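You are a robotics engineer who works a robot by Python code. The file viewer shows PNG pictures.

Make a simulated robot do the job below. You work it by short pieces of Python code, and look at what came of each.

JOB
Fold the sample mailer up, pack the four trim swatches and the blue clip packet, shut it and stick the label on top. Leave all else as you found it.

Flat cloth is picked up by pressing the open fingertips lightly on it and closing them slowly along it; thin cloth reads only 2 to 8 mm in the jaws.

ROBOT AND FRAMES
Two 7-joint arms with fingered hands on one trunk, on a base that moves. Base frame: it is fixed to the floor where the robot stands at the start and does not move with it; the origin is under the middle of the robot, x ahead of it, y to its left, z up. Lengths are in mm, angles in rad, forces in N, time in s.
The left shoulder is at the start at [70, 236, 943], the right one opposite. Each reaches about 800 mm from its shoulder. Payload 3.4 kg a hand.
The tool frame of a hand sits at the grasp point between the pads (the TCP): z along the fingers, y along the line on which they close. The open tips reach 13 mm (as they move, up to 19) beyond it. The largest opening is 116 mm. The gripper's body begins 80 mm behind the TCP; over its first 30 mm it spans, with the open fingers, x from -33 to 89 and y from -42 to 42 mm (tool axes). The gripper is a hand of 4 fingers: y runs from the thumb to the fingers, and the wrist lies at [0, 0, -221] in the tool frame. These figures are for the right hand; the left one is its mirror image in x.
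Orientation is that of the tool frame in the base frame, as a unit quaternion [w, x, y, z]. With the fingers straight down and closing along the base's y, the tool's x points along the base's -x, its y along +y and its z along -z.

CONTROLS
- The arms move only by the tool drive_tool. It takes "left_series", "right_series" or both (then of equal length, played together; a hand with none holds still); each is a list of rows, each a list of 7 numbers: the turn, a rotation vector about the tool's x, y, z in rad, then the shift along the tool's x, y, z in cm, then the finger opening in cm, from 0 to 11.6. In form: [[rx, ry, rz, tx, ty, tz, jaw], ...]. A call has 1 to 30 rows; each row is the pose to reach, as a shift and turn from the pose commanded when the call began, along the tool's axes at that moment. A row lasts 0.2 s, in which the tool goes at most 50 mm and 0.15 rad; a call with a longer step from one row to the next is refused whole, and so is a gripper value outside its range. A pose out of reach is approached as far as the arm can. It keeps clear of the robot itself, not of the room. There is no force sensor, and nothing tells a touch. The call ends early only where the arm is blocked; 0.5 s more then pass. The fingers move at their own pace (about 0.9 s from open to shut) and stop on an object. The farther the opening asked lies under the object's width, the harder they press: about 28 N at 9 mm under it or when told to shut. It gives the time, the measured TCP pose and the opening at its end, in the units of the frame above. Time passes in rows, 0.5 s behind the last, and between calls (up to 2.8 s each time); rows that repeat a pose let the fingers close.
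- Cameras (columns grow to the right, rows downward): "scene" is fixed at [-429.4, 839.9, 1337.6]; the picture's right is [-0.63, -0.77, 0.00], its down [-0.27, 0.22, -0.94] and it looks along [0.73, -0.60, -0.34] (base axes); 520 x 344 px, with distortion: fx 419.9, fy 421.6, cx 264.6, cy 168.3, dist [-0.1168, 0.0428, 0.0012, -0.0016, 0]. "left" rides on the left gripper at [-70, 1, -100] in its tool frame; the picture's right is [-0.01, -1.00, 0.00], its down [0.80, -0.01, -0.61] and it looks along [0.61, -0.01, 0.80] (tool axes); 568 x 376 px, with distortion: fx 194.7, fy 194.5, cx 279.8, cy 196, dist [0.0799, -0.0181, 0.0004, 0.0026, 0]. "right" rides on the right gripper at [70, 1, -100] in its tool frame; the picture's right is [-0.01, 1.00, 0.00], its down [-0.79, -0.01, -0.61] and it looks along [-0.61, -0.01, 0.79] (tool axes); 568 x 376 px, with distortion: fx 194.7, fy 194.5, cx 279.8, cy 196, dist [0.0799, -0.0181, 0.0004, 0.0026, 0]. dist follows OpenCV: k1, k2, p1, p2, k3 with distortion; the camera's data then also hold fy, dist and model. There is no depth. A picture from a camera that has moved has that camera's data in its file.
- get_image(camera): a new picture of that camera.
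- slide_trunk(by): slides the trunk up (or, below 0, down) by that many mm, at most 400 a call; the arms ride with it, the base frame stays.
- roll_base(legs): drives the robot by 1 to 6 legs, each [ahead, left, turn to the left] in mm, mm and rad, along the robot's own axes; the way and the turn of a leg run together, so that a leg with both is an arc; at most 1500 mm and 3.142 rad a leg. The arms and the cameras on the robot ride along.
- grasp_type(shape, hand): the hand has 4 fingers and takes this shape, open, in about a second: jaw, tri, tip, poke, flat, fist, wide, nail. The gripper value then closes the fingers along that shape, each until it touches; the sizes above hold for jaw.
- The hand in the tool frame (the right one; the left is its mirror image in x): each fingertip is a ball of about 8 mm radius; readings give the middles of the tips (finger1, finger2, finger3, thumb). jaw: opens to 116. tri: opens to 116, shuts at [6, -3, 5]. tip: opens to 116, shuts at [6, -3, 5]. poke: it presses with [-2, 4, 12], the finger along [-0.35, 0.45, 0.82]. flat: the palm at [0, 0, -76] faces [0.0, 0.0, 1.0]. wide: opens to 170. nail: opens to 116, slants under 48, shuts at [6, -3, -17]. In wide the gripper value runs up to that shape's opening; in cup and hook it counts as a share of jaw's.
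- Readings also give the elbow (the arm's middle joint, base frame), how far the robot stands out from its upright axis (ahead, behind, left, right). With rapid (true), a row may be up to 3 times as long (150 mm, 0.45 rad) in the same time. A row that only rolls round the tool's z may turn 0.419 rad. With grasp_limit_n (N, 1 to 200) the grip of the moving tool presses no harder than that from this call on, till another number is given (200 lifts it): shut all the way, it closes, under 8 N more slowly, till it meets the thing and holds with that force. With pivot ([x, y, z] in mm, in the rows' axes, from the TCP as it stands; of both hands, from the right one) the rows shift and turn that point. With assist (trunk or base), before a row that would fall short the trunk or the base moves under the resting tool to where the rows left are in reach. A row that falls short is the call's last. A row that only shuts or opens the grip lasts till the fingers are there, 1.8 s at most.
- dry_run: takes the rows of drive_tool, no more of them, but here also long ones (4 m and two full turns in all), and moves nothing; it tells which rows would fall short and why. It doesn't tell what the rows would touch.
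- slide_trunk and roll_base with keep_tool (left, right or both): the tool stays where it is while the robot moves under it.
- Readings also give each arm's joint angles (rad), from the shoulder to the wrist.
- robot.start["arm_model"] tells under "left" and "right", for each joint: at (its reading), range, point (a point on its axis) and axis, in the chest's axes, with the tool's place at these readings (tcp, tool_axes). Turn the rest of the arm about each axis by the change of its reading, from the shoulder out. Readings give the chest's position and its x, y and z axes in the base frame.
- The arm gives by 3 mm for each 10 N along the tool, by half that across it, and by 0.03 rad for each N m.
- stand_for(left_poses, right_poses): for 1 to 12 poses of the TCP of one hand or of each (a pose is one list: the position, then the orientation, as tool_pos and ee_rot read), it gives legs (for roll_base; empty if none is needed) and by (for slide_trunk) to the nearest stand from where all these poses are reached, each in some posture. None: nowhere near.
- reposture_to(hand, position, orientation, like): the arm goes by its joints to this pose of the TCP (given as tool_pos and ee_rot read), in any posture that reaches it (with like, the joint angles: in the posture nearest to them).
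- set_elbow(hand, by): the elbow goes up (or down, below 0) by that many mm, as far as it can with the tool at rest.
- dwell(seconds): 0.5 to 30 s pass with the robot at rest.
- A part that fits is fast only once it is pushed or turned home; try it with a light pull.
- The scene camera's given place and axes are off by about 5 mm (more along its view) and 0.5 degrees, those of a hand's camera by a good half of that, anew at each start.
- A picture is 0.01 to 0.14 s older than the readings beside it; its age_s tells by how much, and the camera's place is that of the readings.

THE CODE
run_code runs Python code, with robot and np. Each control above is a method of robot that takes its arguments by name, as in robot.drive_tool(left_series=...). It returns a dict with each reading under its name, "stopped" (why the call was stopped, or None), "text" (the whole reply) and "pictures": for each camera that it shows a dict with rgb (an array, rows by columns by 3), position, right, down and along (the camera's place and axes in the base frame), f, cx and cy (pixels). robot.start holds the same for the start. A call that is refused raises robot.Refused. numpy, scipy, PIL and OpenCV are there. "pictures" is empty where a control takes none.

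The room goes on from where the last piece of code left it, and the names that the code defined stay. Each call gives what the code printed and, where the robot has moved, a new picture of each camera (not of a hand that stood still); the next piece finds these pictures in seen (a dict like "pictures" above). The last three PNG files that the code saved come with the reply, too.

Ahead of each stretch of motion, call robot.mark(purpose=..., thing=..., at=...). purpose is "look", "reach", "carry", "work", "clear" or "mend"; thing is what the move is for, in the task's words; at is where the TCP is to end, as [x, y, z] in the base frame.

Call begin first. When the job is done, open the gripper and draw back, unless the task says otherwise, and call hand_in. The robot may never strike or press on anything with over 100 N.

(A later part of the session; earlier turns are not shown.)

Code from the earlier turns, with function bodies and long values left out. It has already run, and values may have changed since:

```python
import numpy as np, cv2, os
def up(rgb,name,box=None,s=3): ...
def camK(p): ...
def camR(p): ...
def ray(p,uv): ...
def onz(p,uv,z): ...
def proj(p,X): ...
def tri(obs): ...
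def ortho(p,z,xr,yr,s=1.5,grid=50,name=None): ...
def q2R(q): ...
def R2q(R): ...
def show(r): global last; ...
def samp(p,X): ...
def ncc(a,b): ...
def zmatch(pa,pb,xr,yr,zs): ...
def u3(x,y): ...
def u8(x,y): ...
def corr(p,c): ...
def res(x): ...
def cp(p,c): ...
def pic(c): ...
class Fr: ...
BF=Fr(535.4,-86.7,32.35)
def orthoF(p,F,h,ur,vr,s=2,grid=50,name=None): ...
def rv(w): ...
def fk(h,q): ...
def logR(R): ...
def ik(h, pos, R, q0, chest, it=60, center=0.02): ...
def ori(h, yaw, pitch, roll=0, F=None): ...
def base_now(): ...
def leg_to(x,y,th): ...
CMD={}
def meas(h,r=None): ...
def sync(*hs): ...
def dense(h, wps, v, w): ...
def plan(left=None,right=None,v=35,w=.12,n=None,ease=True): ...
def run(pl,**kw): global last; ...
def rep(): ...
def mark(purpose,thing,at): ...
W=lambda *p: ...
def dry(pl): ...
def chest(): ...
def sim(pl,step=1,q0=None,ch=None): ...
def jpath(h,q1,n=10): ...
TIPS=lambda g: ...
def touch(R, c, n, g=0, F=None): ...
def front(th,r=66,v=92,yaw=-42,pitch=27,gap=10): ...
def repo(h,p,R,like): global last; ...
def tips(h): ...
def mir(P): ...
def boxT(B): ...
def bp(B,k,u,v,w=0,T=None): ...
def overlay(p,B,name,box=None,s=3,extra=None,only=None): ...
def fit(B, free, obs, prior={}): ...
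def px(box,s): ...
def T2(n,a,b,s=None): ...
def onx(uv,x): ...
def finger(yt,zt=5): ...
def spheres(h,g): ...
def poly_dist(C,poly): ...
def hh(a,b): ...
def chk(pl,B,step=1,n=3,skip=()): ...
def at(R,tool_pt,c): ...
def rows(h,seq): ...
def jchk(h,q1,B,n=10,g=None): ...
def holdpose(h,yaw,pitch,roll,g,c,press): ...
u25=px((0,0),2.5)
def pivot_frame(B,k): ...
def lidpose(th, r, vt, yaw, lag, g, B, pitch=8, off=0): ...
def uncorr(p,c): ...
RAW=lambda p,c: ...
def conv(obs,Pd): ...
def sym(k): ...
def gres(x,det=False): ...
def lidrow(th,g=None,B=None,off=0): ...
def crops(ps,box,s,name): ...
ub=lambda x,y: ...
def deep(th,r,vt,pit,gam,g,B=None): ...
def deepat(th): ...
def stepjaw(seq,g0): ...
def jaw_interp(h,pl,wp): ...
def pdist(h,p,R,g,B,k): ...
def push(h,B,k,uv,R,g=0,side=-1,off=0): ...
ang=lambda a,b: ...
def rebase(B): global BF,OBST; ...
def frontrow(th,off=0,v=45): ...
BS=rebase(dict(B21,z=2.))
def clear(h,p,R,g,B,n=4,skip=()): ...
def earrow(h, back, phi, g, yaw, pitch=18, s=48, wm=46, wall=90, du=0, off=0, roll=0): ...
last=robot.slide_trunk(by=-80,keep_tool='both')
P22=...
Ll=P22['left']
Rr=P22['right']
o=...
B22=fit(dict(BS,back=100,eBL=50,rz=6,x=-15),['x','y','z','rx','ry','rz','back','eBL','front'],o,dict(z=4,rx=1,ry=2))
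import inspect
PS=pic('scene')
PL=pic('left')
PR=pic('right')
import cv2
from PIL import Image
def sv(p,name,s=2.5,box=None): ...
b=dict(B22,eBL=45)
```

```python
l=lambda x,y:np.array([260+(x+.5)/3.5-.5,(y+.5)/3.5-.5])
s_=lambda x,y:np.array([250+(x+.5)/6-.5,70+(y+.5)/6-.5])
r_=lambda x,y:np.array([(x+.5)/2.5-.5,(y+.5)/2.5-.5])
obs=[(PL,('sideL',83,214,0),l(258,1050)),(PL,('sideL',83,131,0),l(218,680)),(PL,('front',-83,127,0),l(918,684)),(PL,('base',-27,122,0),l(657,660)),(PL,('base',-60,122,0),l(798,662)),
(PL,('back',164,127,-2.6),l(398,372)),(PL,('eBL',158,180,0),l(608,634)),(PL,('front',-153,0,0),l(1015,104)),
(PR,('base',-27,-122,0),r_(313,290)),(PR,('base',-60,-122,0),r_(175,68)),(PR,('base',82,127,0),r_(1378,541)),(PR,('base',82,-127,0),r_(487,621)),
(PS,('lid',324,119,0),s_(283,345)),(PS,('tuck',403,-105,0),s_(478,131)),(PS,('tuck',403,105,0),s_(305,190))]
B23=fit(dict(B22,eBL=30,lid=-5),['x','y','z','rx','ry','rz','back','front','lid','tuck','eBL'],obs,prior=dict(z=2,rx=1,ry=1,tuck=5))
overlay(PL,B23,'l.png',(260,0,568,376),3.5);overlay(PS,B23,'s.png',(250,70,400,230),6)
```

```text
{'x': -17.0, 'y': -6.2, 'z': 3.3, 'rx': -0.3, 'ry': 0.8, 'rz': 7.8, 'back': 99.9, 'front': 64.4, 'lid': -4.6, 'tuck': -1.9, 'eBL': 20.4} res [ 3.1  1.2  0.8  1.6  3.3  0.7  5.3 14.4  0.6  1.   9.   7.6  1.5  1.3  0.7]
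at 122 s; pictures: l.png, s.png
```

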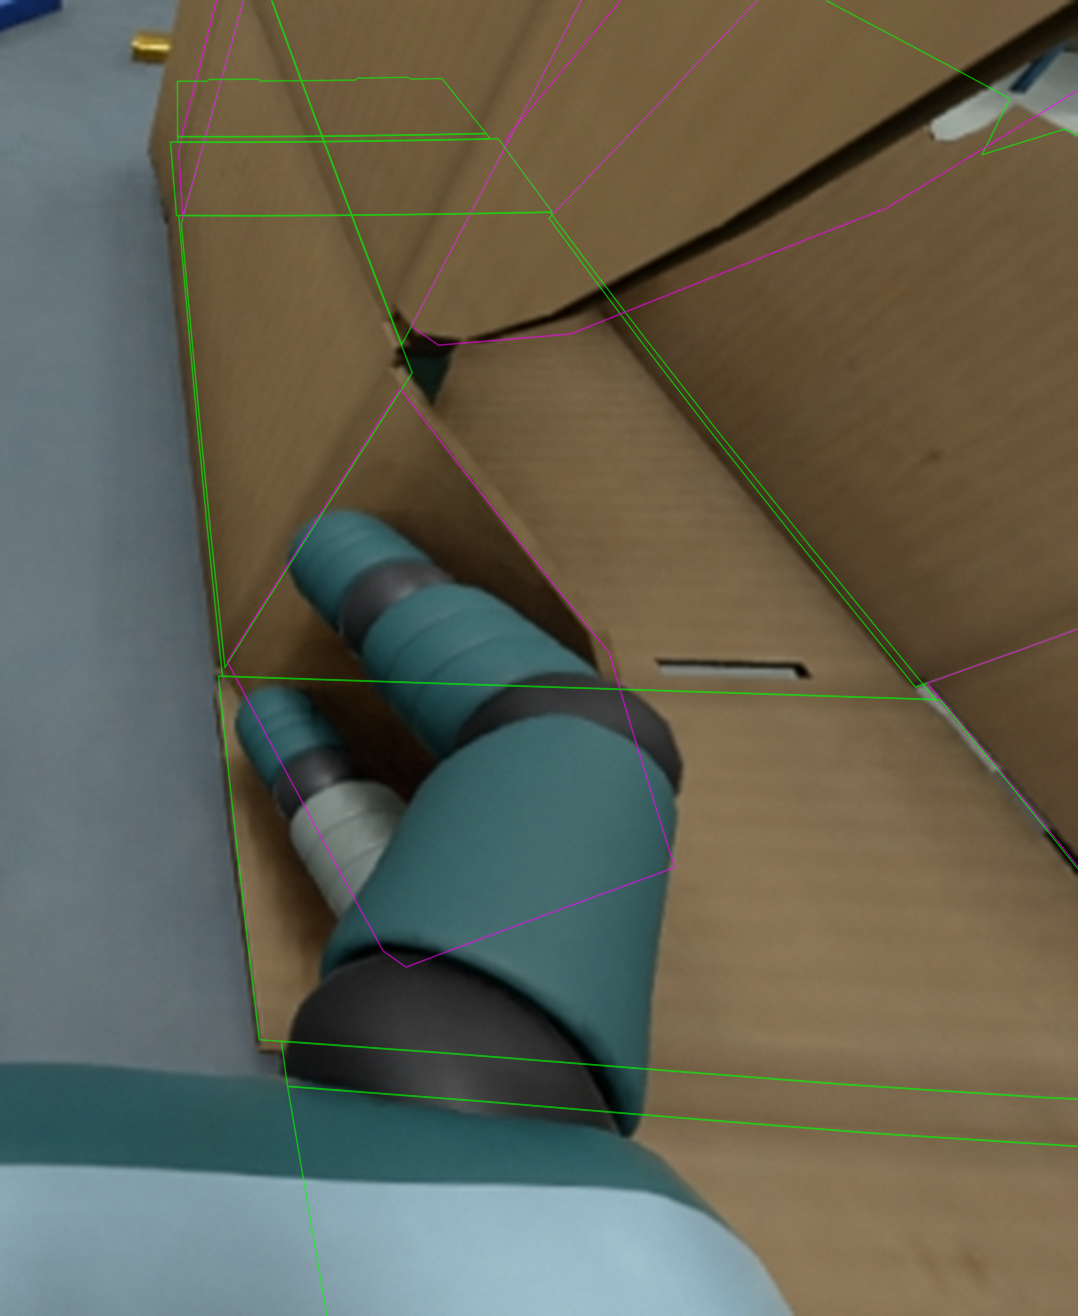

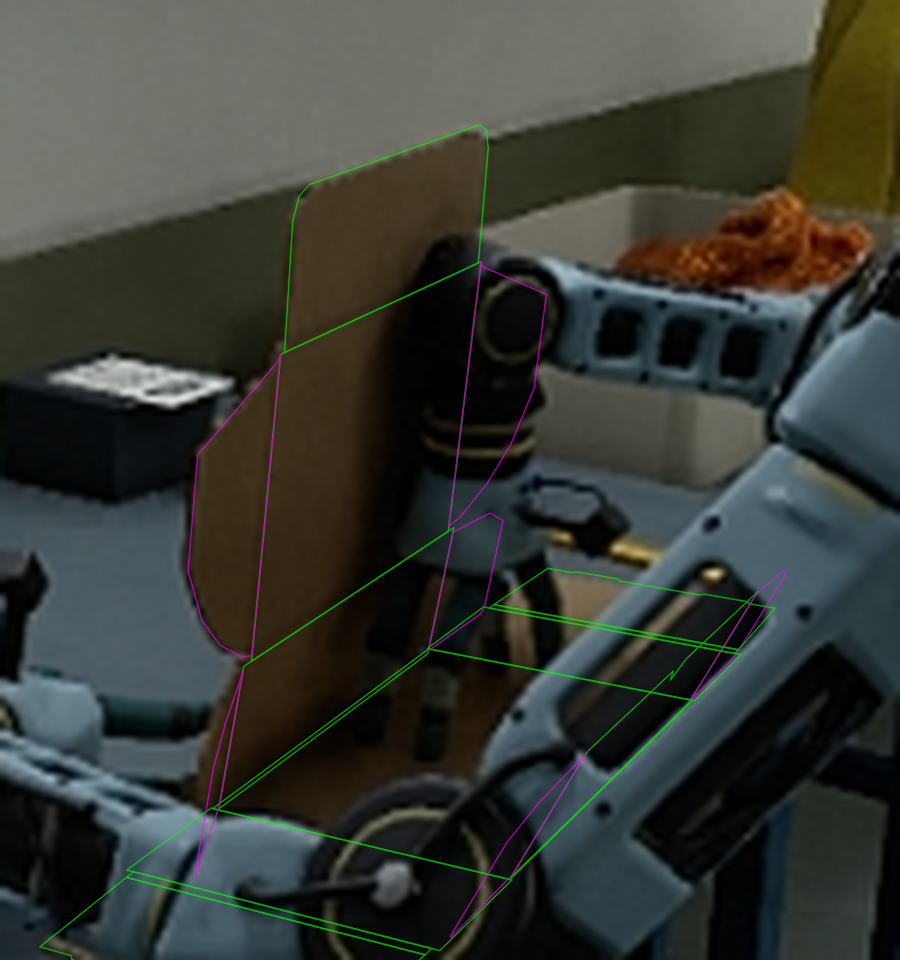

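```python
B23=dict(B23,front=76,z=2.3,rx=0,ry=0)
BS=rebase(B23)
print(tips('left'),tips('right'));rep()
for yaw,pitch in((80,18),(70,18),(75,12),(65,15)):
    print('yaw',yaw,pitch)
    for phi,g,s in((0,72,56),(20,72,56),(45,72,56),(70,72,54),(90,72,50),(110,60,48),(125,48,48),(138,38,50)):
        p,R,g=earrow('left',True,phi,g,yaw,pitch,s=s,wm=44)
        b=dict(BS,back=88,lid=-2,eBL=phi);T=BF.l(TIPS(g)@R.T+p)
        print(phi,BF.l(p).round(0),'rear',T[T[:,0].argsort()[2:]].round(0).tolist(),clear('left',p,R,g,b,4))
```

```text
frame [400.5 -93.8 802. ] 18.7
[[168.1 151.7  59.6]
 [167.1 162.6  23.4]
 [ 79.9 160.5  23.9]
 [ 77.1 149.1  60.3]] [[  13.2   17.2    6.5]
 [  50.2   13.9    6.7]
 [  33.2 -118.5    7.1]
 [  -3.4 -113.9    7.1]]
t 122.2
left F [123.3 160.4  43. ] err [0.6 3.6 0.5] rot [-0.005  0.003 -0.006] gap 75.1 q [ 0.43  0.61 -0.33  1.29  1.92 -1.32  0.09] elb [-184.  423.  132.]
right F [ 23.  -49.6  11.4] err [-1.4  0.   3.1] rot [ 0.006 -0.001  0.01 ] gap 116.0 q [ 0.93  0.36 -1.09  1.64  0.98 -1.78 -0.51] elb [-178. -278.  182.]
yaw 80 18
0 [136. 195.  46.] rear [[179.0, 204.0, 26.0], [181.0, 192.0, 62.0]] [(-8, 'eBL', 'disc-'), (18, 'sideL', 'tipb-'), (18, 'table', 'tipb+'), (22, 'topL', 'disb-')]
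20 [116. 195.  46.] rear [[159.0, 204.0, 26.0], [162.0, 193.0, 62.0]] [(-3, 'eBL', 'disc-'), (16, 'sideL', 'tipb-'), (18, 'table', 'tipb+'), (22, 'topL', 'disb-')]
45 [ 95. 188.  46.] rear [[138.0, 197.0, 26.0], [140.0, 185.0, 62.0]] [(-1, 'eBL', 'tipc-'), (16, 'sideL', 'tipb-'), (18, 'table', 'tipb+'), (23, 'topL', 'midb-')]
70 [ 80. 171.  46.] rear [[123.0, 180.0, 26.0], [125.0, 168.0, 62.0]] [(0, 'eBL', 'tipc-'), (16, 'sideL', 'tipb-'), (18, 'table', 'tipb+'), (27, 'topL', 'knub-')]
90 [ 76. 154.  46.] rear [[119.0, 163.0, 26.0], [121.0, 152.0, 62.0]] [(0, 'eBL', 'tipc-'), (16, 'sideL', 'tipb-'), (18, 'table', 'tipb+'), (21, 'base', 'tipb-')]
110 [ 70. 136.  46.] rear [[107.0, 144.0, 26.0], [109.0, 132.0, 62.0]] [(0, 'eBL', 'tipc-'), (16, 'back', 'tipc+'), (16, 'base', 'tipb-'), (16, 'dustL', 'cam')]
125 [ 66. 122.  46.] rear [[98.0, 128.0, 26.0], [100.0, 117.0, 62.0]] [(0, 'eBL', 'tipc-'), (5, 'back', 'tipb+'), (15, 'dustL', 'cam'), (16, 'base', 'tipb-')]
138 [ 65. 109.  46.] rear [[92.0, 114.0, 26.0], [94.0, 103.0, 62.0]] [(-1, 'back', 'tipb+'), (1, 'eBL', 'tipc-'), (11, 'lid', 'disc+'), (13, 'dustL', 'proc+')]
yaw 70 18
0 [134. 203.  46.] rear [[175.0, 219.0, 26.0], [179.0, 208.0, 62.0]] [(-9, 'eBL', 'disb-'), (18, 'sideL', 'tipb-'), (18, 'table', 'tipb+'), (22, 'topL', 'disb-')]
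20 [113. 202.  46.] rear [[154.0, 218.0, 26.0], [158.0, 207.0, 62.0]] [(-7, 'eBL', 'disc-'), (16, 'sideL', 'tipb-'), (18, 'table', 'tipb+'), (22, 'topL', 'disb-')]
45 [ 92. 194.  46.] rear [[133.0, 211.0, 26.0], [137.0, 200.0, 62.0]] [(-1, 'eBL', 'tipc-'), (16, 'sideL', 'tipb-'), (18, 'table', 'tipb+'), (24, 'topL', 'midb-')]
70 [ 77. 178.  46.] rear [[118.0, 194.0, 26.0], [122.0, 183.0, 62.0]] [(0, 'eBL', 'tipc-'), (16, 'sideL', 'tipb-'), (18, 'table', 'tipb+'), (28, 'topL', 'knub-')]
90 [ 73. 161.  46.] rear [[114.0, 177.0, 26.0], [118.0, 166.0, 62.0]] [(0, 'eBL', 'tipc-'), (16, 'sideL', 'tipb-'), (18, 'table', 'tipb+'), (21, 'base', 'tipb-')]
110 [ 67. 142.  46.] rear [[102.0, 156.0, 26.0], [106.0, 145.0, 62.0]] [(0, 'eBL', 'tipc-'), (16, 'base', 'tipb-'), (16, 'sideL', 'tipb-'), (18, 'table', 'tipb+')]
125 [ 64. 127.  46.] rear [[94.0, 139.0, 26.0], [98.0, 128.0, 62.0]] [(0, 'eBL', 'tipc-'), (4, 'back', 'tipc+'), (16, 'base', 'tipb-'), (17, 'lid', 'tipc+')]
138 [ 63. 113.  46.] rear [[88.0, 124.0, 26.0], [92.0, 112.0, 62.0]] [(-4, 'back', 'tipb+'), (-3, 'eBL', 'tipb+'), (11, 'lid', 'disc+'), (13, 'dustL', 'disc+')]
yaw 75 12
0 [135. 199.  45.] rear [[178.0, 210.0, 25.0], [180.0, 202.0, 63.0]] [(-9, 'eBL', 'disc-'), (17, 'sideL', 'tipb-'), (18, 'table', 'tipb+'), (19, 'topL', 'midb-')]
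20 [114. 199.  45.] rear [[157.0, 210.0, 25.0], [159.0, 202.0, 63.0]] [(-5, 'eBL', 'disc-'), (15, 'sideL', 'tipb-'), (18, 'table', 'tipb+'), (19, 'topL', 'midb-')]
45 [ 93. 191.  45.] rear [[136.0, 201.0, 25.0], [138.0, 194.0, 63.0]] [(-1, 'eBL', 'tipc-'), (15, 'sideL', 'tipb-'), (18, 'table', 'tipb+'), (21, 'inL', 'knub-')]
70 [ 78. 173.  45.] rear [[121.0, 184.0, 25.0], [123.0, 176.0, 63.0]] [(0, 'eBL', 'tipc-'), (15, 'sideL', 'tipb-'), (18, 'table', 'tipb+'), (22, 'topL', 'knub-')]
90 [ 75. 156.  45.] rear [[117.0, 167.0, 25.0], [119.0, 159.0, 63.0]] [(0, 'eBL', 'tipc-'), (15, 'sideL', 'tipb-'), (18, 'base', 'tipb-'), (18, 'table', 'tipb+')]
110 [ 69. 138.  45.] rear [[106.0, 147.0, 25.0], [108.0, 139.0, 63.0]] [(0, 'eBL', 'tipc-'), (15, 'base', 'tipb-'), (15, 'sideL', 'tipb-'), (18, 'back', 'tipc+')]
125 [ 66. 123.  45.] rear [[97.0, 131.0, 25.0], [99.0, 123.0, 63.0]] [(0, 'eBL', 'tipc-'), (6, 'back', 'tipb+'), (15, 'base', 'tipb-'), (17, 'lid', 'tipc+')]
138 [ 65. 110.  45.] rear [[92.0, 116.0, 25.0], [94.0, 108.0, 63.0]] [(-1, 'back', 'tipb+'), (1, 'eBL', 'tipc-'), (13, 'lid', 'disc+'), (15, 'base', 'tipb-')]
yaw 65 15
0 [133. 206.  45.] rear [[172.0, 225.0, 26.0], [177.0, 216.0, 62.0]] [(-9, 'eBL', 'disc-'), (17, 'sideL', 'tipb-'), (18, 'table', 'tipb+'), (21, 'topL', 'midb-')]
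20 [111. 206.  45.] rear [[151.0, 225.0, 26.0], [155.0, 216.0, 62.0]] [(-7, 'eBL', 'disc-'), (15, 'sideL', 'tipb-'), (18, 'table', 'tipb+'), (21, 'topL', 'midb-')]
45 [ 89. 197.  45.] rear [[129.0, 216.0, 26.0], [133.0, 207.0, 62.0]] [(-1, 'eBL', 'tipc-'), (15, 'sideL', 'tipb-'), (18, 'table', 'tipb+'), (23, 'topL', 'midb-')]
70 [ 75. 180.  45.] rear [[115.0, 199.0, 26.0], [119.0, 190.0, 62.0]] [(0, 'eBL', 'tipc-'), (15, 'sideL', 'tipb-'), (18, 'table', 'tipb+'), (26, 'topL', 'knub-')]
90 [ 71. 164.  45.] rear [[111.0, 182.0, 26.0], [115.0, 173.0, 62.0]] [(0, 'eBL', 'tipc-'), (15, 'sideL', 'tipb-'), (18, 'table', 'tipb+'), (19, 'base', 'tipb-')]
110 [ 66. 144.  45.] rear [[100.0, 161.0, 26.0], [104.0, 152.0, 62.0]] [(0, 'eBL', 'tipc-'), (15, 'base', 'tipb-'), (15, 'sideL', 'tipb-'), (18, 'table', 'tipb+')]
125 [ 63. 129.  45.] rear [[92.0, 143.0, 26.0], [96.0, 134.0, 62.0]] [(0, 'eBL', 'tipc-'), (4, 'back', 'tipc+'), (15, 'base', 'tipb-'), (17, 'sideL', 'tipb+')]
138 [ 62. 115.  45.] rear [[86.0, 126.0, 26.0], [91.0, 117.0, 62.0]] [(-6, 'back', 'tipb+'), (-5, 'eBL', 'tipb+'), (12, 'lid', 'disc+'), (14, 'dustL', 'disc+')]
at 122 s; pictures: none, as the robot has not moved
```

```python
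RV=ori('right',0,90,180);RL=ori('left',-84,16)
wl=[(W(150,175,44),RL,72,1),(W(188,186,44),RL,72,1)]
wr=[(W(23,-49.6,17),CMD['right'][1],116,.3),(W(50,-46,16.5),RV,116,.5),(W(77,-45,16.5),RV,116,.3)]
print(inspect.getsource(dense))
pl=plan(left=wl,right=wr);print(len(pl['left']));sim(pl,3);dry(pl)
```

```text
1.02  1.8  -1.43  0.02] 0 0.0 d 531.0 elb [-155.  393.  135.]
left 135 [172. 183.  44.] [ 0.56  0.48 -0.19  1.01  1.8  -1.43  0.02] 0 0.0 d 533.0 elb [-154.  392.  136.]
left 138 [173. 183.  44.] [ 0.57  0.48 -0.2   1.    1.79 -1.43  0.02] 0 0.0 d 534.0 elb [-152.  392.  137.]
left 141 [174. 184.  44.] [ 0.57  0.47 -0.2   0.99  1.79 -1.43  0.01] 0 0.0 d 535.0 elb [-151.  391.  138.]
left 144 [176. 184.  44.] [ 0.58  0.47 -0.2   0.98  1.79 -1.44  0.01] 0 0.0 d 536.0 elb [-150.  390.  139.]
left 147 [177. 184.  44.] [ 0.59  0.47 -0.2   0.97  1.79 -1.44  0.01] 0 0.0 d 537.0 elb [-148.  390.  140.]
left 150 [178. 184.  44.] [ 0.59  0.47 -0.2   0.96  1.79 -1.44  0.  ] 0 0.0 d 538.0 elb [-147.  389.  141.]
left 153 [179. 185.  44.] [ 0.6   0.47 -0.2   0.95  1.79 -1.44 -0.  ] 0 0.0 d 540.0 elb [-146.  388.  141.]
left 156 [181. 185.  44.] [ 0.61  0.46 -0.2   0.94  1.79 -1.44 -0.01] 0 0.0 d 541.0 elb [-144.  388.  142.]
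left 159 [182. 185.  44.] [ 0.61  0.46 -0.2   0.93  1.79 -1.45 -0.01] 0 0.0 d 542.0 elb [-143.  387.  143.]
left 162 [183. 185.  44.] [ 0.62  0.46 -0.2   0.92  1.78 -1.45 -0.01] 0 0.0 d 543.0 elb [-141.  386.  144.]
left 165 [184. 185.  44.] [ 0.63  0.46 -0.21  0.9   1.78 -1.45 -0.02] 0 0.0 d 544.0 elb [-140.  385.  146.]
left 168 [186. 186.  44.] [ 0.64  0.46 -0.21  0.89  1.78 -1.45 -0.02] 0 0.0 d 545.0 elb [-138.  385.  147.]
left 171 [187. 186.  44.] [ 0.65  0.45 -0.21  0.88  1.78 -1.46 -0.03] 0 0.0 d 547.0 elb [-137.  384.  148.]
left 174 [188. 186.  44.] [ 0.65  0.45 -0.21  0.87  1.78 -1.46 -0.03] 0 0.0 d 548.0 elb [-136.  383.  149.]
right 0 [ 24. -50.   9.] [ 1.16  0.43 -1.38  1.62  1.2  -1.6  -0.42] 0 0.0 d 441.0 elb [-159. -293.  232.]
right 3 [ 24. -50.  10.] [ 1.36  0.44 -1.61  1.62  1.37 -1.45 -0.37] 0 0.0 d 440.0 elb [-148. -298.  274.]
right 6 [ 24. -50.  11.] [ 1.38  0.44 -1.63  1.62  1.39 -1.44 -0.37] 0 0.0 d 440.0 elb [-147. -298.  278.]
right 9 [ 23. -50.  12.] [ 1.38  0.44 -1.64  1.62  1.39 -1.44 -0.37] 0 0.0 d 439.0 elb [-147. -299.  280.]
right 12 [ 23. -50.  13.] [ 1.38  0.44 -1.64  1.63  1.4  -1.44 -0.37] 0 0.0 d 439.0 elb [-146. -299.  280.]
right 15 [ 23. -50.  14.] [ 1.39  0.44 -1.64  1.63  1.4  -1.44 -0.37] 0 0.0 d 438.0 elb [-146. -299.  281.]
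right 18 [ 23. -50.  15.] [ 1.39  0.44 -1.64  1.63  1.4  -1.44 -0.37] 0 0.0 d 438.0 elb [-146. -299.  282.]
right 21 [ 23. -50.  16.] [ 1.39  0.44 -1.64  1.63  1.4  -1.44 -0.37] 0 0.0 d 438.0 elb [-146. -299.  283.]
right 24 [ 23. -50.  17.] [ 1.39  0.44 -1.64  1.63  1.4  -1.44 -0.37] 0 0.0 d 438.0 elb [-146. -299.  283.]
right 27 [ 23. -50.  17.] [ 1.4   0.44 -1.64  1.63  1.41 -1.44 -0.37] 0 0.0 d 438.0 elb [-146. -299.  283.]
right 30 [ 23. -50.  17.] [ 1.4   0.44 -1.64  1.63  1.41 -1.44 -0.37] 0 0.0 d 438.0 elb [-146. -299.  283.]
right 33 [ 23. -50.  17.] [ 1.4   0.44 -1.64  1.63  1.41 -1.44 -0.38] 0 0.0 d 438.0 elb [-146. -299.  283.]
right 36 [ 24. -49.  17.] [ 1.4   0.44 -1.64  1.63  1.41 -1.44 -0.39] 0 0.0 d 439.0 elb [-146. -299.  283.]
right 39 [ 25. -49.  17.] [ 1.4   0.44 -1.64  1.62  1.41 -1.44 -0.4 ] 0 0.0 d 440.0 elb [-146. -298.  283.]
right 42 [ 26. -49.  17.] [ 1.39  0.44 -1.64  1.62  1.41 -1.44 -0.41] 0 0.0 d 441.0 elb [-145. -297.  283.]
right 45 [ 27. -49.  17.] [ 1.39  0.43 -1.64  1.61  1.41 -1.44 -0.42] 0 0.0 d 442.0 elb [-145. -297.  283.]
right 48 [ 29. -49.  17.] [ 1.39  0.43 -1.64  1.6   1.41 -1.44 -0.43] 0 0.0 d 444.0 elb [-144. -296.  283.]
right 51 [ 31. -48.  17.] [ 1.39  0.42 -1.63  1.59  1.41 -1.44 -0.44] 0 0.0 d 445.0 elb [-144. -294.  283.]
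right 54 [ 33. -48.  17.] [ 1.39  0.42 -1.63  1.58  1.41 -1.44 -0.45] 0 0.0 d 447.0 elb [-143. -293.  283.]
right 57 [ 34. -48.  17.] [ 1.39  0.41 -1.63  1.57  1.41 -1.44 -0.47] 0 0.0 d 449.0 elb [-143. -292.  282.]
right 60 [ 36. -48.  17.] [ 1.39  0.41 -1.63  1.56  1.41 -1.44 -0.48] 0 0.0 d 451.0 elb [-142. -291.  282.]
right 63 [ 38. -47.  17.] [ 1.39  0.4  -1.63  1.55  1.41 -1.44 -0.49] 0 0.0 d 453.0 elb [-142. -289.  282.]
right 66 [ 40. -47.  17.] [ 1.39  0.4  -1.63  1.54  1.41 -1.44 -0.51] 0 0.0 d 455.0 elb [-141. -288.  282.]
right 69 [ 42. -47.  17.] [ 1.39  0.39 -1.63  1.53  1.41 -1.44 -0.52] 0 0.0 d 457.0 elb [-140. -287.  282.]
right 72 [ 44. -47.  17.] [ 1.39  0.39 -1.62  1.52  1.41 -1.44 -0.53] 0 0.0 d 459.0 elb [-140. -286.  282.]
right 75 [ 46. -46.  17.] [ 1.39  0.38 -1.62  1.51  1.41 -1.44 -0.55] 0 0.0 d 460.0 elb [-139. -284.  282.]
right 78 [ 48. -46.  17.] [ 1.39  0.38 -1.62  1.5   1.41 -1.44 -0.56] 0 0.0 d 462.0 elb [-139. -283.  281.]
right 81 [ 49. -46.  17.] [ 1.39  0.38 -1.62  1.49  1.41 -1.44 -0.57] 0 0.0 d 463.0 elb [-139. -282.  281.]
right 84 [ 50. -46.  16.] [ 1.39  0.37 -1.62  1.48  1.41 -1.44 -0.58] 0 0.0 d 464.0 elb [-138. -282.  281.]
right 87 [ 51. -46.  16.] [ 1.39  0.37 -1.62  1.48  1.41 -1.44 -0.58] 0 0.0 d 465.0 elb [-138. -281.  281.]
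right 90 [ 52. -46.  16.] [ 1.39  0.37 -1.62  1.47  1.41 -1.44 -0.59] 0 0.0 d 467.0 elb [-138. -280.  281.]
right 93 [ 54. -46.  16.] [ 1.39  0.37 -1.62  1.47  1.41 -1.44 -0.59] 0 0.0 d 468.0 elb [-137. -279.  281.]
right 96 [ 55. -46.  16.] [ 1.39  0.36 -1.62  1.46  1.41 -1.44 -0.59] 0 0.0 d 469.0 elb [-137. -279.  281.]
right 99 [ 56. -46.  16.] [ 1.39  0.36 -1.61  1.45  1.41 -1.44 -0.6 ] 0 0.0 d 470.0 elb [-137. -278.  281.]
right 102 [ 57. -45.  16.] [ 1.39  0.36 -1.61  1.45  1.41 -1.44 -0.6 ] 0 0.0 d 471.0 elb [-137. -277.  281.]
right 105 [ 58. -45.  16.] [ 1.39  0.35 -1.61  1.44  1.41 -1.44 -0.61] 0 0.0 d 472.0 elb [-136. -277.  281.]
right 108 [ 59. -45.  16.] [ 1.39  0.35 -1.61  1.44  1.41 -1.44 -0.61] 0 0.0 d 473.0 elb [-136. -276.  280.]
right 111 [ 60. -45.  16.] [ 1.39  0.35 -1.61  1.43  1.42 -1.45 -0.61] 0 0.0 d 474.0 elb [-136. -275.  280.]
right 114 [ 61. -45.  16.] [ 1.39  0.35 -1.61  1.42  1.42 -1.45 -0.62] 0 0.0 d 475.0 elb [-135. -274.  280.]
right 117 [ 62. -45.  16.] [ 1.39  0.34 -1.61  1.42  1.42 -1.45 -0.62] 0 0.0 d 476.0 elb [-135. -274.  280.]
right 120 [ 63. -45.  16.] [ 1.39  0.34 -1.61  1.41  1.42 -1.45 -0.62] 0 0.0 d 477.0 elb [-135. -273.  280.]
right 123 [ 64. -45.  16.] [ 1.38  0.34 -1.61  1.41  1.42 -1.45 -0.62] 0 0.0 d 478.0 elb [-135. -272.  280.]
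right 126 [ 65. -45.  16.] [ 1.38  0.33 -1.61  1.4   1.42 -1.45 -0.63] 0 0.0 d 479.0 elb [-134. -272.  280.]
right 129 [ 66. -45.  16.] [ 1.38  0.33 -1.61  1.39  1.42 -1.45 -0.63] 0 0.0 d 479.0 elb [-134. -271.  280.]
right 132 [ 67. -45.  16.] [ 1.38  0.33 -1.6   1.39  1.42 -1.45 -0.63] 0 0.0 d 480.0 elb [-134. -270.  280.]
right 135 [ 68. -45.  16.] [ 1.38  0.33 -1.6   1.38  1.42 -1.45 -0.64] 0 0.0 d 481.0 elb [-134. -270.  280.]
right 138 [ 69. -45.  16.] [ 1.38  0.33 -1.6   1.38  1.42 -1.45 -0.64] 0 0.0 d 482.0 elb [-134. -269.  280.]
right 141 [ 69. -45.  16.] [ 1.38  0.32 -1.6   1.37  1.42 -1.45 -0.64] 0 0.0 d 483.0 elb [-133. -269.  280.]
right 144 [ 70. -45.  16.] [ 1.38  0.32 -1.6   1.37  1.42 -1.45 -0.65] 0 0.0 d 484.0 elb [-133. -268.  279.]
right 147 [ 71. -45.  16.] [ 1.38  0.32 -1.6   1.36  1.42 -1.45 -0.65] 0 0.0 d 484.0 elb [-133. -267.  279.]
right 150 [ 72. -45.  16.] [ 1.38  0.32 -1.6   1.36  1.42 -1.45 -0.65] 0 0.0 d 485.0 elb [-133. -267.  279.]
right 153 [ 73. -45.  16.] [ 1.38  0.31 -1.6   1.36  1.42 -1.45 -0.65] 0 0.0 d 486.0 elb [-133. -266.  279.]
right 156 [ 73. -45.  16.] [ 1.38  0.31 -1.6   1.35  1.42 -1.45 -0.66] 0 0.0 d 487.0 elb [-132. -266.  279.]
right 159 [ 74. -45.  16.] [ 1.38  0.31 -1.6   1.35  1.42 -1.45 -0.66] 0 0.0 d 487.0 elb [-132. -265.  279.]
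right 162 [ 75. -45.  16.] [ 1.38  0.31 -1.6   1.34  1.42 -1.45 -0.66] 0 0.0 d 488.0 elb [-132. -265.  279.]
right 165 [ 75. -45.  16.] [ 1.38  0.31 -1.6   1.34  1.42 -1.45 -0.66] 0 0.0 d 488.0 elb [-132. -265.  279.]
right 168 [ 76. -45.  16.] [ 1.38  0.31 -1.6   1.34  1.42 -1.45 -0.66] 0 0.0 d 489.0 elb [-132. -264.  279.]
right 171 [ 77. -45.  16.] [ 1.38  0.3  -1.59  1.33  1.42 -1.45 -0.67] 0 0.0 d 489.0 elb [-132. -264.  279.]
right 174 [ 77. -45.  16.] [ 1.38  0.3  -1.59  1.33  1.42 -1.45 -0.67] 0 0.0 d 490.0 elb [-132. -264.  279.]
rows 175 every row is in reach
at 122 s; pictures: scene
```

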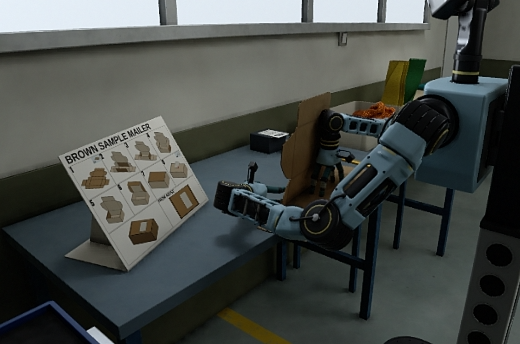

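```python
from scipy.spatial.transform import Rotation as Rot_
def seq(h,wp):
    # wp: (pos,R,jaw,rows); straight pieces of so many rows each
    p0,R0=CMD[h];out=[]
    for p,R,g,n in wp:
        d=logR(R@R0.T)
        for k in range(1,n+1): out.append((p0+(np.array(p)-p0)*k/n,rv(d*k/n)@R0,g))
        p0,R0=np.array(p,float),R
    return out
def both(left=None,right=None):
    D={h:seq(h,x) for h,x in(('left',left),('right',right)) if x};N=max(map(len,D.values()))
    return {h:s+[s[-1]]*(N-len(s)) for h,s in D.items()}
pl=both(left=[(W(150,175,44),ori('left',-86,17),72,2),(W(186,186,44),RL,72,2)],
        right=[(CMD['right'][0],CMD['right'][1],116,1),(W(24,-49.6,16.5),CMD['right'][1],116,1),(W(48,-46,16.5),RV,116,2),(W(77,-45,16.5),RV,116,4)])
mark('mend','sample mailer',W(77,-45,16.5));run(pl);sync('right')
PS=pic('scene');PL=pic('left');PR=pic('right')
b=dict(BS,x=24,back=75,lid=0,eBL=5)
overlay(PL,b,'l.png',None,2.5);overlay(PS,b,'s.png',(250,70,400,230),6);overlay(PR,b,'r.png',None,2.5)
```

```text
t 125.0
left F [185.6 188.2  46. ] err [-0.4  2.2  2. ] rot [-0.003  0.002 -0.001] gap 72.8 q [ 0.65  0.52 -0.33  0.91  1.92 -1.41 -0.03] elb [-137.  396.  153.]
right F [ 77.3 -44.9  17.2] err [0.3 0.1 0.7] rot [-0.003 -0.004  0.001] gap 116.0 q [ 1.04  0.24 -1.11  1.36  0.99 -1.74 -0.76] elb [-152. -252.  202.]
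at 125 s; pictures: scene, right, left, l.png, s.png, r.png
```

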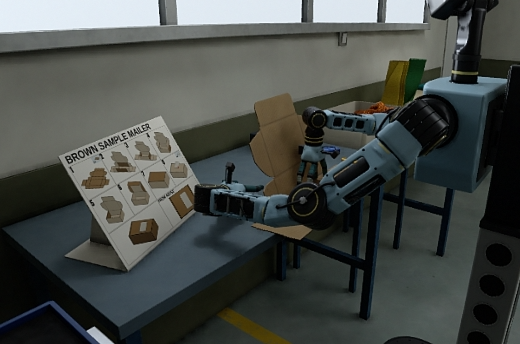

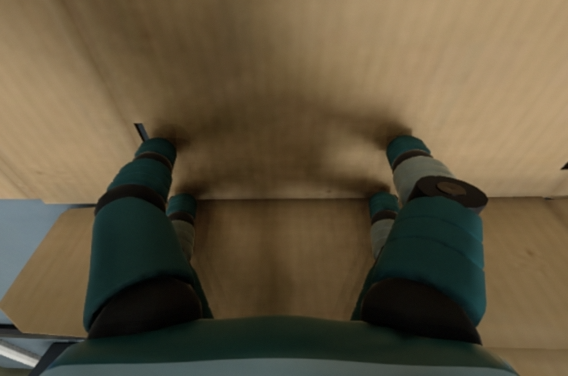

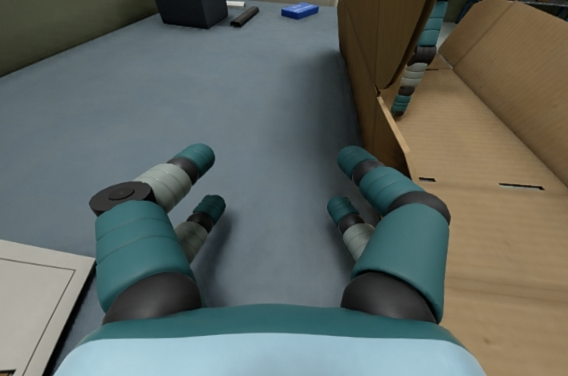

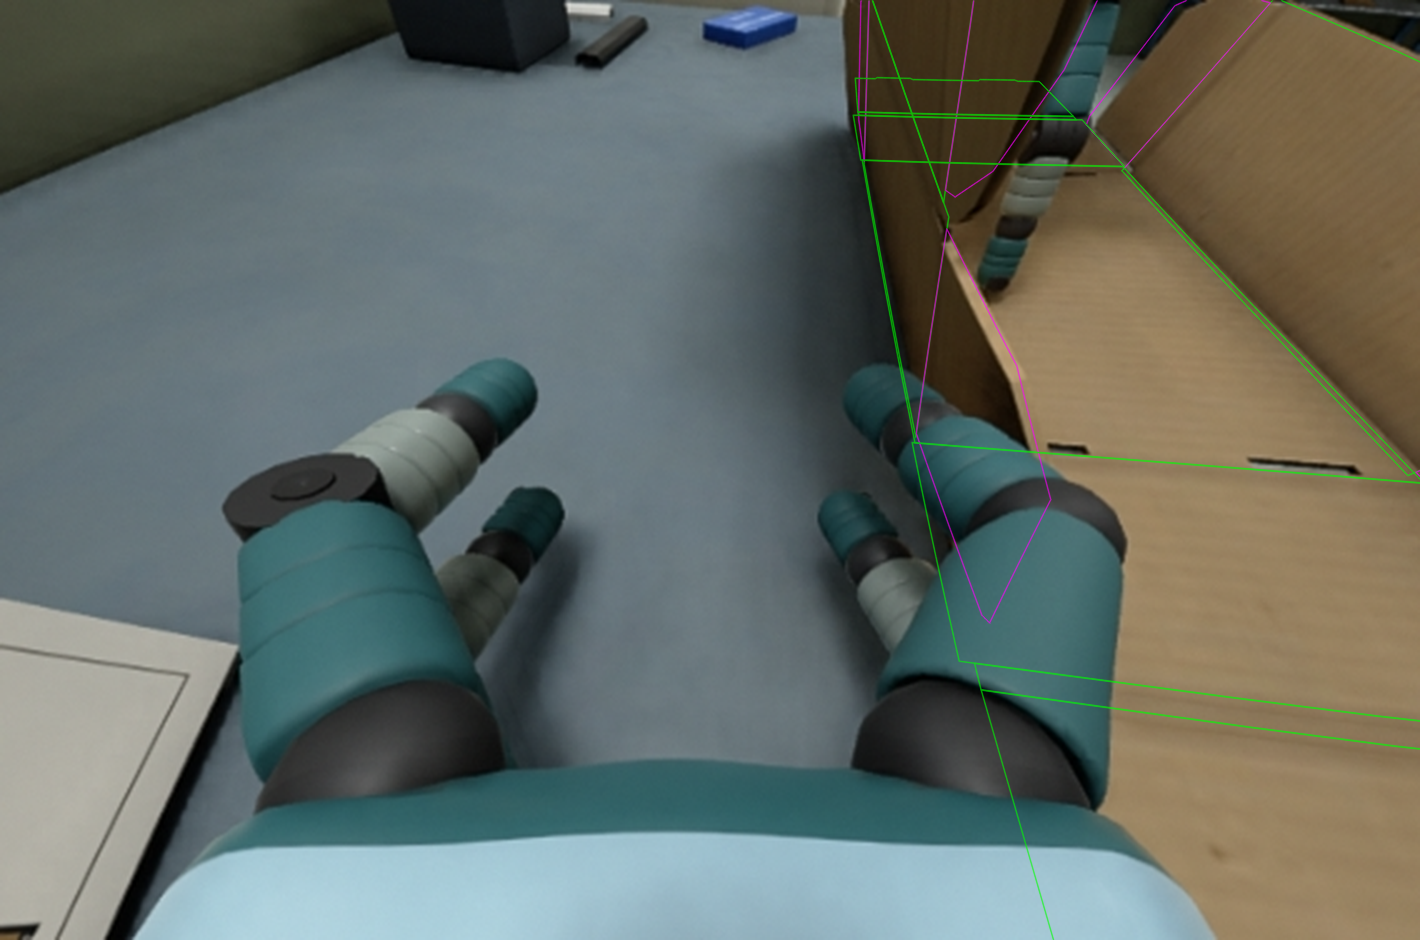

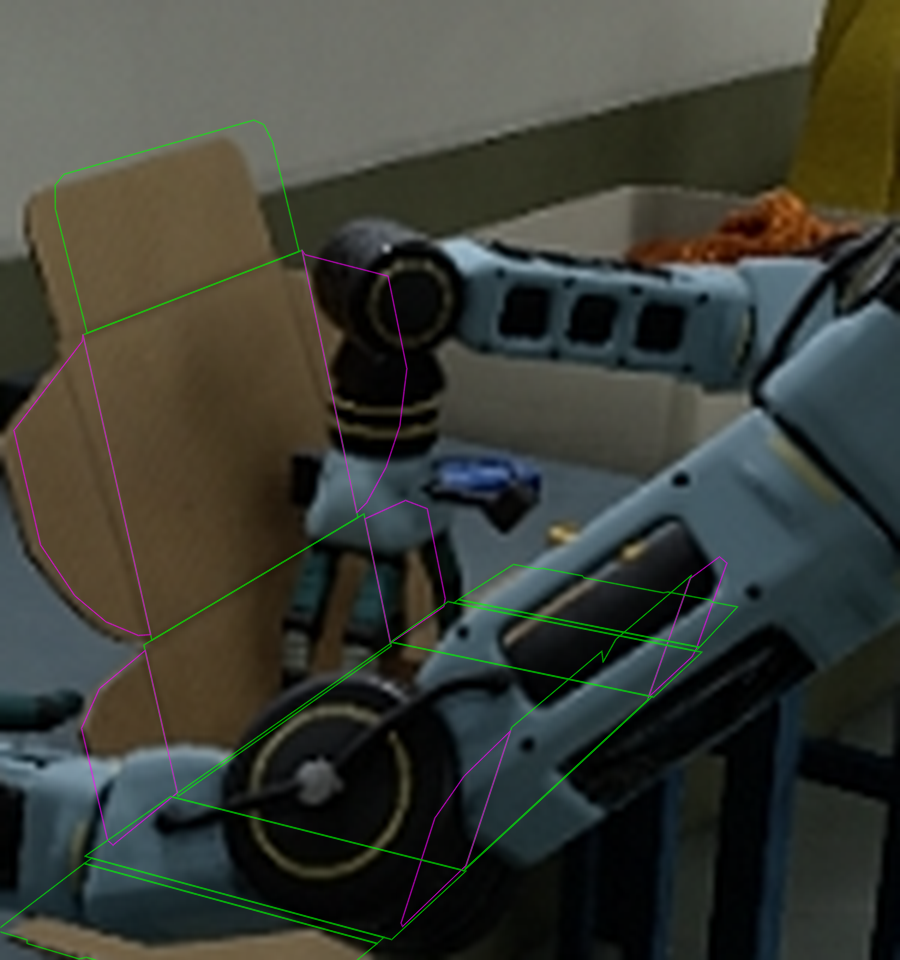

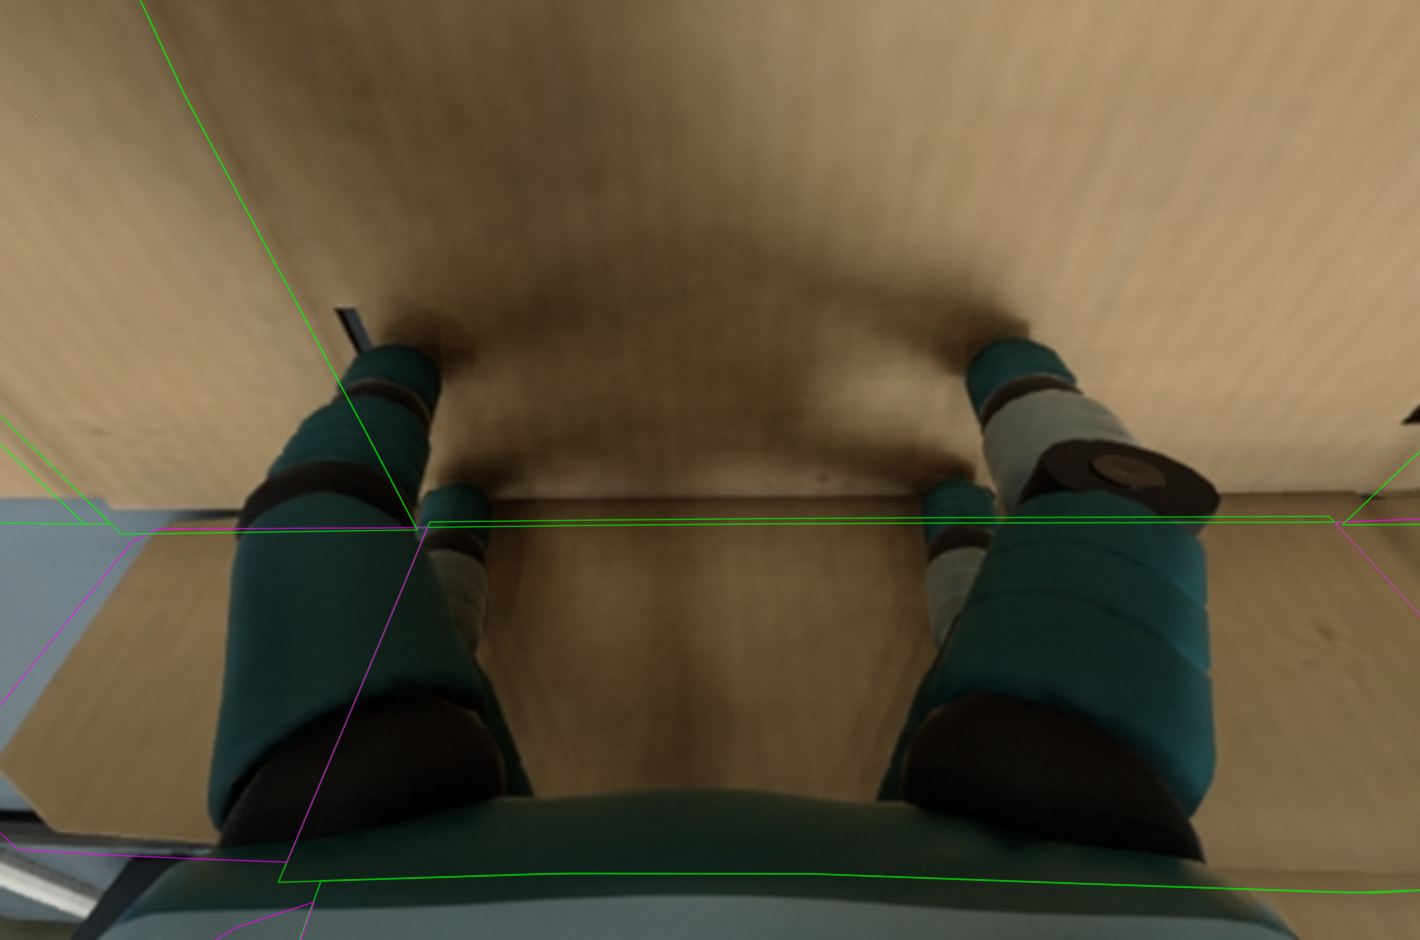

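```python
p0,R0=CMD['right']
pl=both(right=[(p0+BF.R@[-.5,0,-13.5],R0,116,3)]);mark('work','sample mailer',pl['right'][-1][0]);run(pl)
PS=pic('scene');PL=pic('left');PR=pic('right')
print(tips('right'));print(proj(PR,BF.w(tips('right')))*2.5);print(proj(PL,BF.w(tips('left')))*2.5)
b=dict(BS,x=23,back=73,lid=-2,eBL=5)
overlay(PL,b,'l.png',(300,0,568,300),4);overlay(PR,b,'r.png',None,2.5)
```

```text
t 126.1
left F [184.6 188.3  46. ] err [-1.4  2.3  2. ] rot [-0.003  0.002 -0.001] gap 72.8 q [ 0.65  0.52 -0.33  0.9   1.91 -1.41 -0.04] elb [-135.  394.  155.]
right F [ 76.5 -45.8  12.2] err [-0.3 -0.9  8.5] rot [ 0.001 -0.006 -0.002] gap 115.6 q [ 1.03  0.24 -1.12  1.35  0.98 -1.72 -0.76] elb [-153. -249.  204.]
[[  57.6   21.7    8.1]
 [  95.6   21.9    7.7]
 [  95.8 -111.8    7.2]
 [  57.  -113.     8.7]]
[[1010.83861152  388.21425885]
 [ 954.49035655  517.19668066]
 [ 461.1416221   518.96753804]
 [ 395.60419044  392.97075193]]
[[495.1058732  389.95342571]
 [530.09013889 511.53116281]
 [835.86033913 515.83516806]
 [865.53286145 394.62627378]]
at 126 s; pictures: scene, right, l.png, r.png
```

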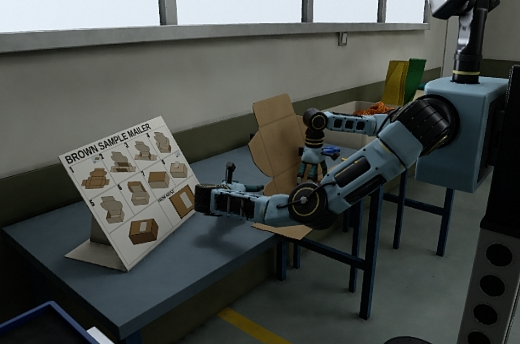

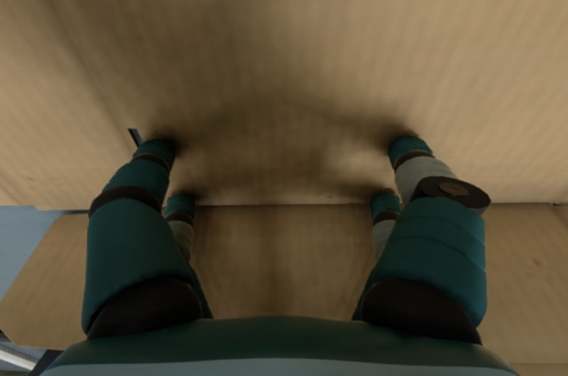

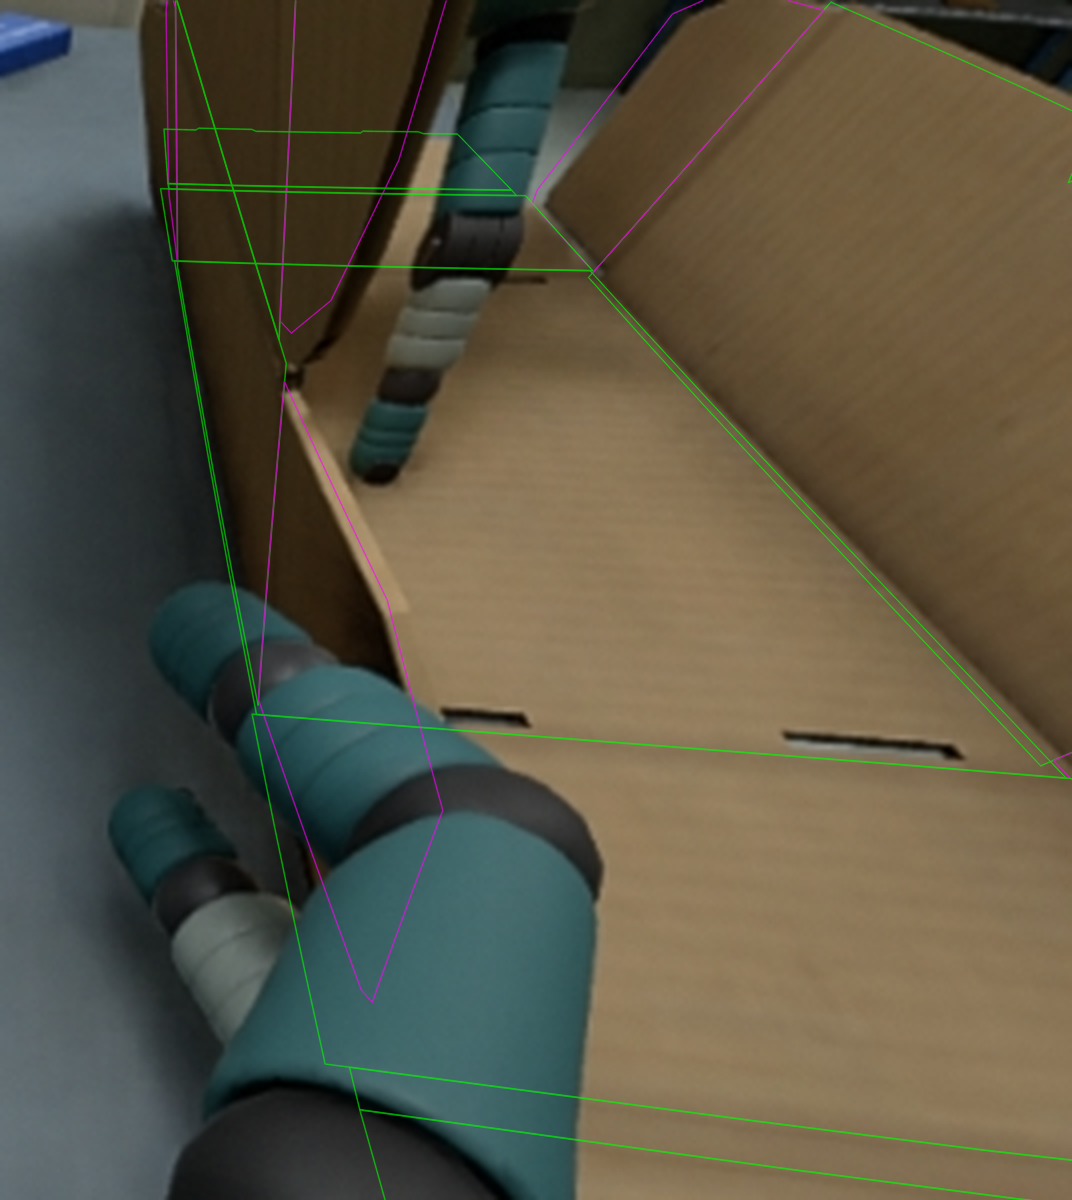

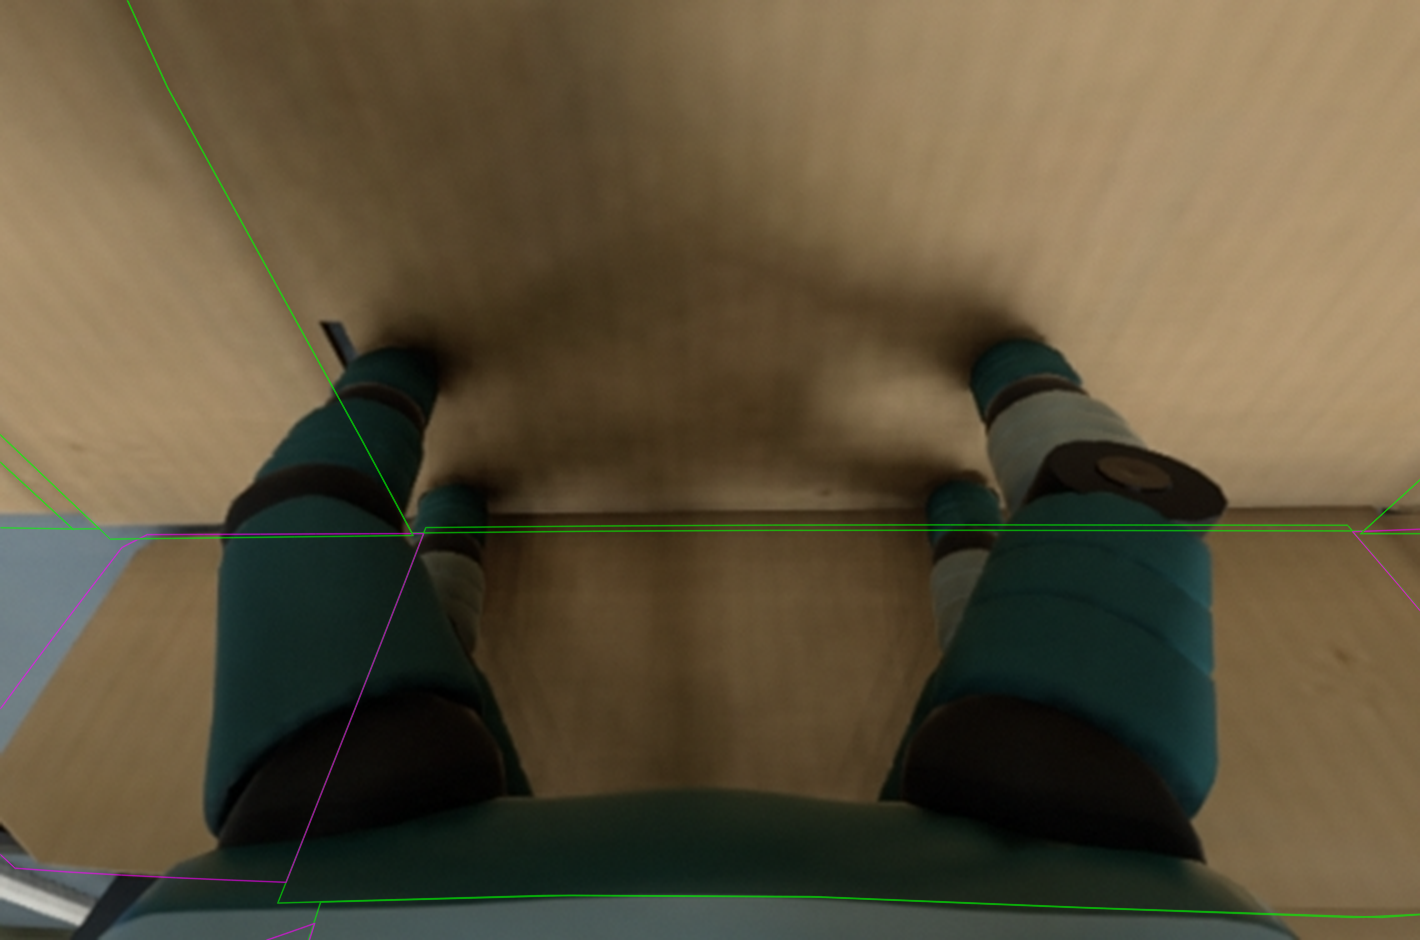

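```python
l=lambda x,y:np.array([300+(x+.5)/4-.5,(y+.5)/4-.5])
obs=[(PL,('base',-27,122,0),l(783,732)),(PL,('base',-60,122,0),l(950,746)),(PL,('base',27,122,0),l(522,712)),(PL,('front',-83,-127,0),l(606,276)),(PL,('front',-163,-127,0),l(836,5)),
(PL,('back',161,127,-1.3),l(291,393)),(PL,('eBL',158,180,-1.3),l(398,610)),(PL,('base',-60,-124.5,0),l(546,280)),
(PR,('base',27,-122,0),r_(340,322)),(PR,('base',82,127,0),r_(1378,508)),(PR,('sideR',83,-214,0),r_(88,524))]
B24=fit(b,['x','y','z','rz','back','front','eBL'],obs,prior=dict(z=1))
BS=rebase(dict(B24,z=2.3));rep()
def earpl(h,back,keys,yaw,pitch,wm=44):
    return [(*earrow(h,back,phi,g,yaw,pitch,s=s,wm=wm,du=du),n) for phi,g,s,du,n in keys]
wl=earpl('left',True,[(0,72,56,16,2),(22,72,56,9,2),(45,72,56,5,2),(70,72,54,4,2),(90,72,50,4,2)],82,17)
pl=both(left=wl);sim(pl,3);dry(pl)
for (p,R,g,n),phi in zip(wl,(0,22,45,70,90)): print(BF.l(p).round(0),clear('left',p,R,g,dict(BS,back=85,eBL=phi),3))
```

```text
{'x': 16.5, 'y': -0.3, 'z': 1.8, 'rz': 0.1, 'back': 70.3, 'front': 79.2, 'eBL': 5.1} res [1.3 1.7 1.  0.1 1.3 0.3 0.4 1.5 0.4 5.2 2.4]
frame [416.2 -88.7 802. ] 18.8
t 126.1
left F [168.4 188.3  46. ] err [-1.4  2.3  2. ] rot [-0.003  0.002 -0.001] gap 72.8 q [ 0.65  0.52 -0.33  0.9   1.91 -1.41 -0.04] elb [-151.  394.  155.]
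right F [ 59.9 -45.6  12.2] err [-0.3 -0.9  8.5] rot [ 0.001 -0.006 -0.002] gap 115.6 q [ 1.03  0.24 -1.12  1.35  0.98 -1.72 -0.76] elb [-170. -248.  204.]
left 0 [161. 190.  45.] [ 0.58  0.52 -0.26  0.99  1.85 -1.4   0.01] 0 0.0 d 535.0 elb [-167.  400.  145.]
left 3 [124. 194.  45.] [ 0.37  0.55 -0.14  1.27  1.81 -1.36  0.11] 0 0.0 d 499.0 elb [-210.  417.  122.]
left 6 [ 92. 178.  45.] [ 0.23  0.55 -0.1   1.46  1.8  -1.31  0.17] 0 0.0 d 468.0 elb [-240.  422.  109.]
left 9 [ 80. 153.  45.] [ 0.19  0.52 -0.12  1.55  1.76 -1.26  0.22] 0 0.0 d 454.0 elb [-249.  417.  102.]
rows 10 every row is in reach
[152. 194.  45.] [(2, 'eBL', 'midc-'), (18, 'table', 'tipb+'), (25, 'sideL', 'midb-')]
[124. 194.  45.] [(3, 'eBL', 'midc-'), (16, 'sideL', 'tipb-'), (18, 'table', 'tipb+')]
[101. 186.  45.] [(1, 'eBL', 'tipc-'), (16, 'sideL', 'tipb-'), (18, 'table', 'tipb+')]
[ 84. 170.  45.] [(0, 'eBL', 'tipc-'), (16, 'sideL', 'tipb-'), (18, 'table', 'tipb+')]
[ 80. 153.  45.] [(0, 'eBL', 'tipc-'), (16, 'sideL', 'tipb-'), (18, 'table', 'tipb+')]
at 126 s; pictures: scene
```

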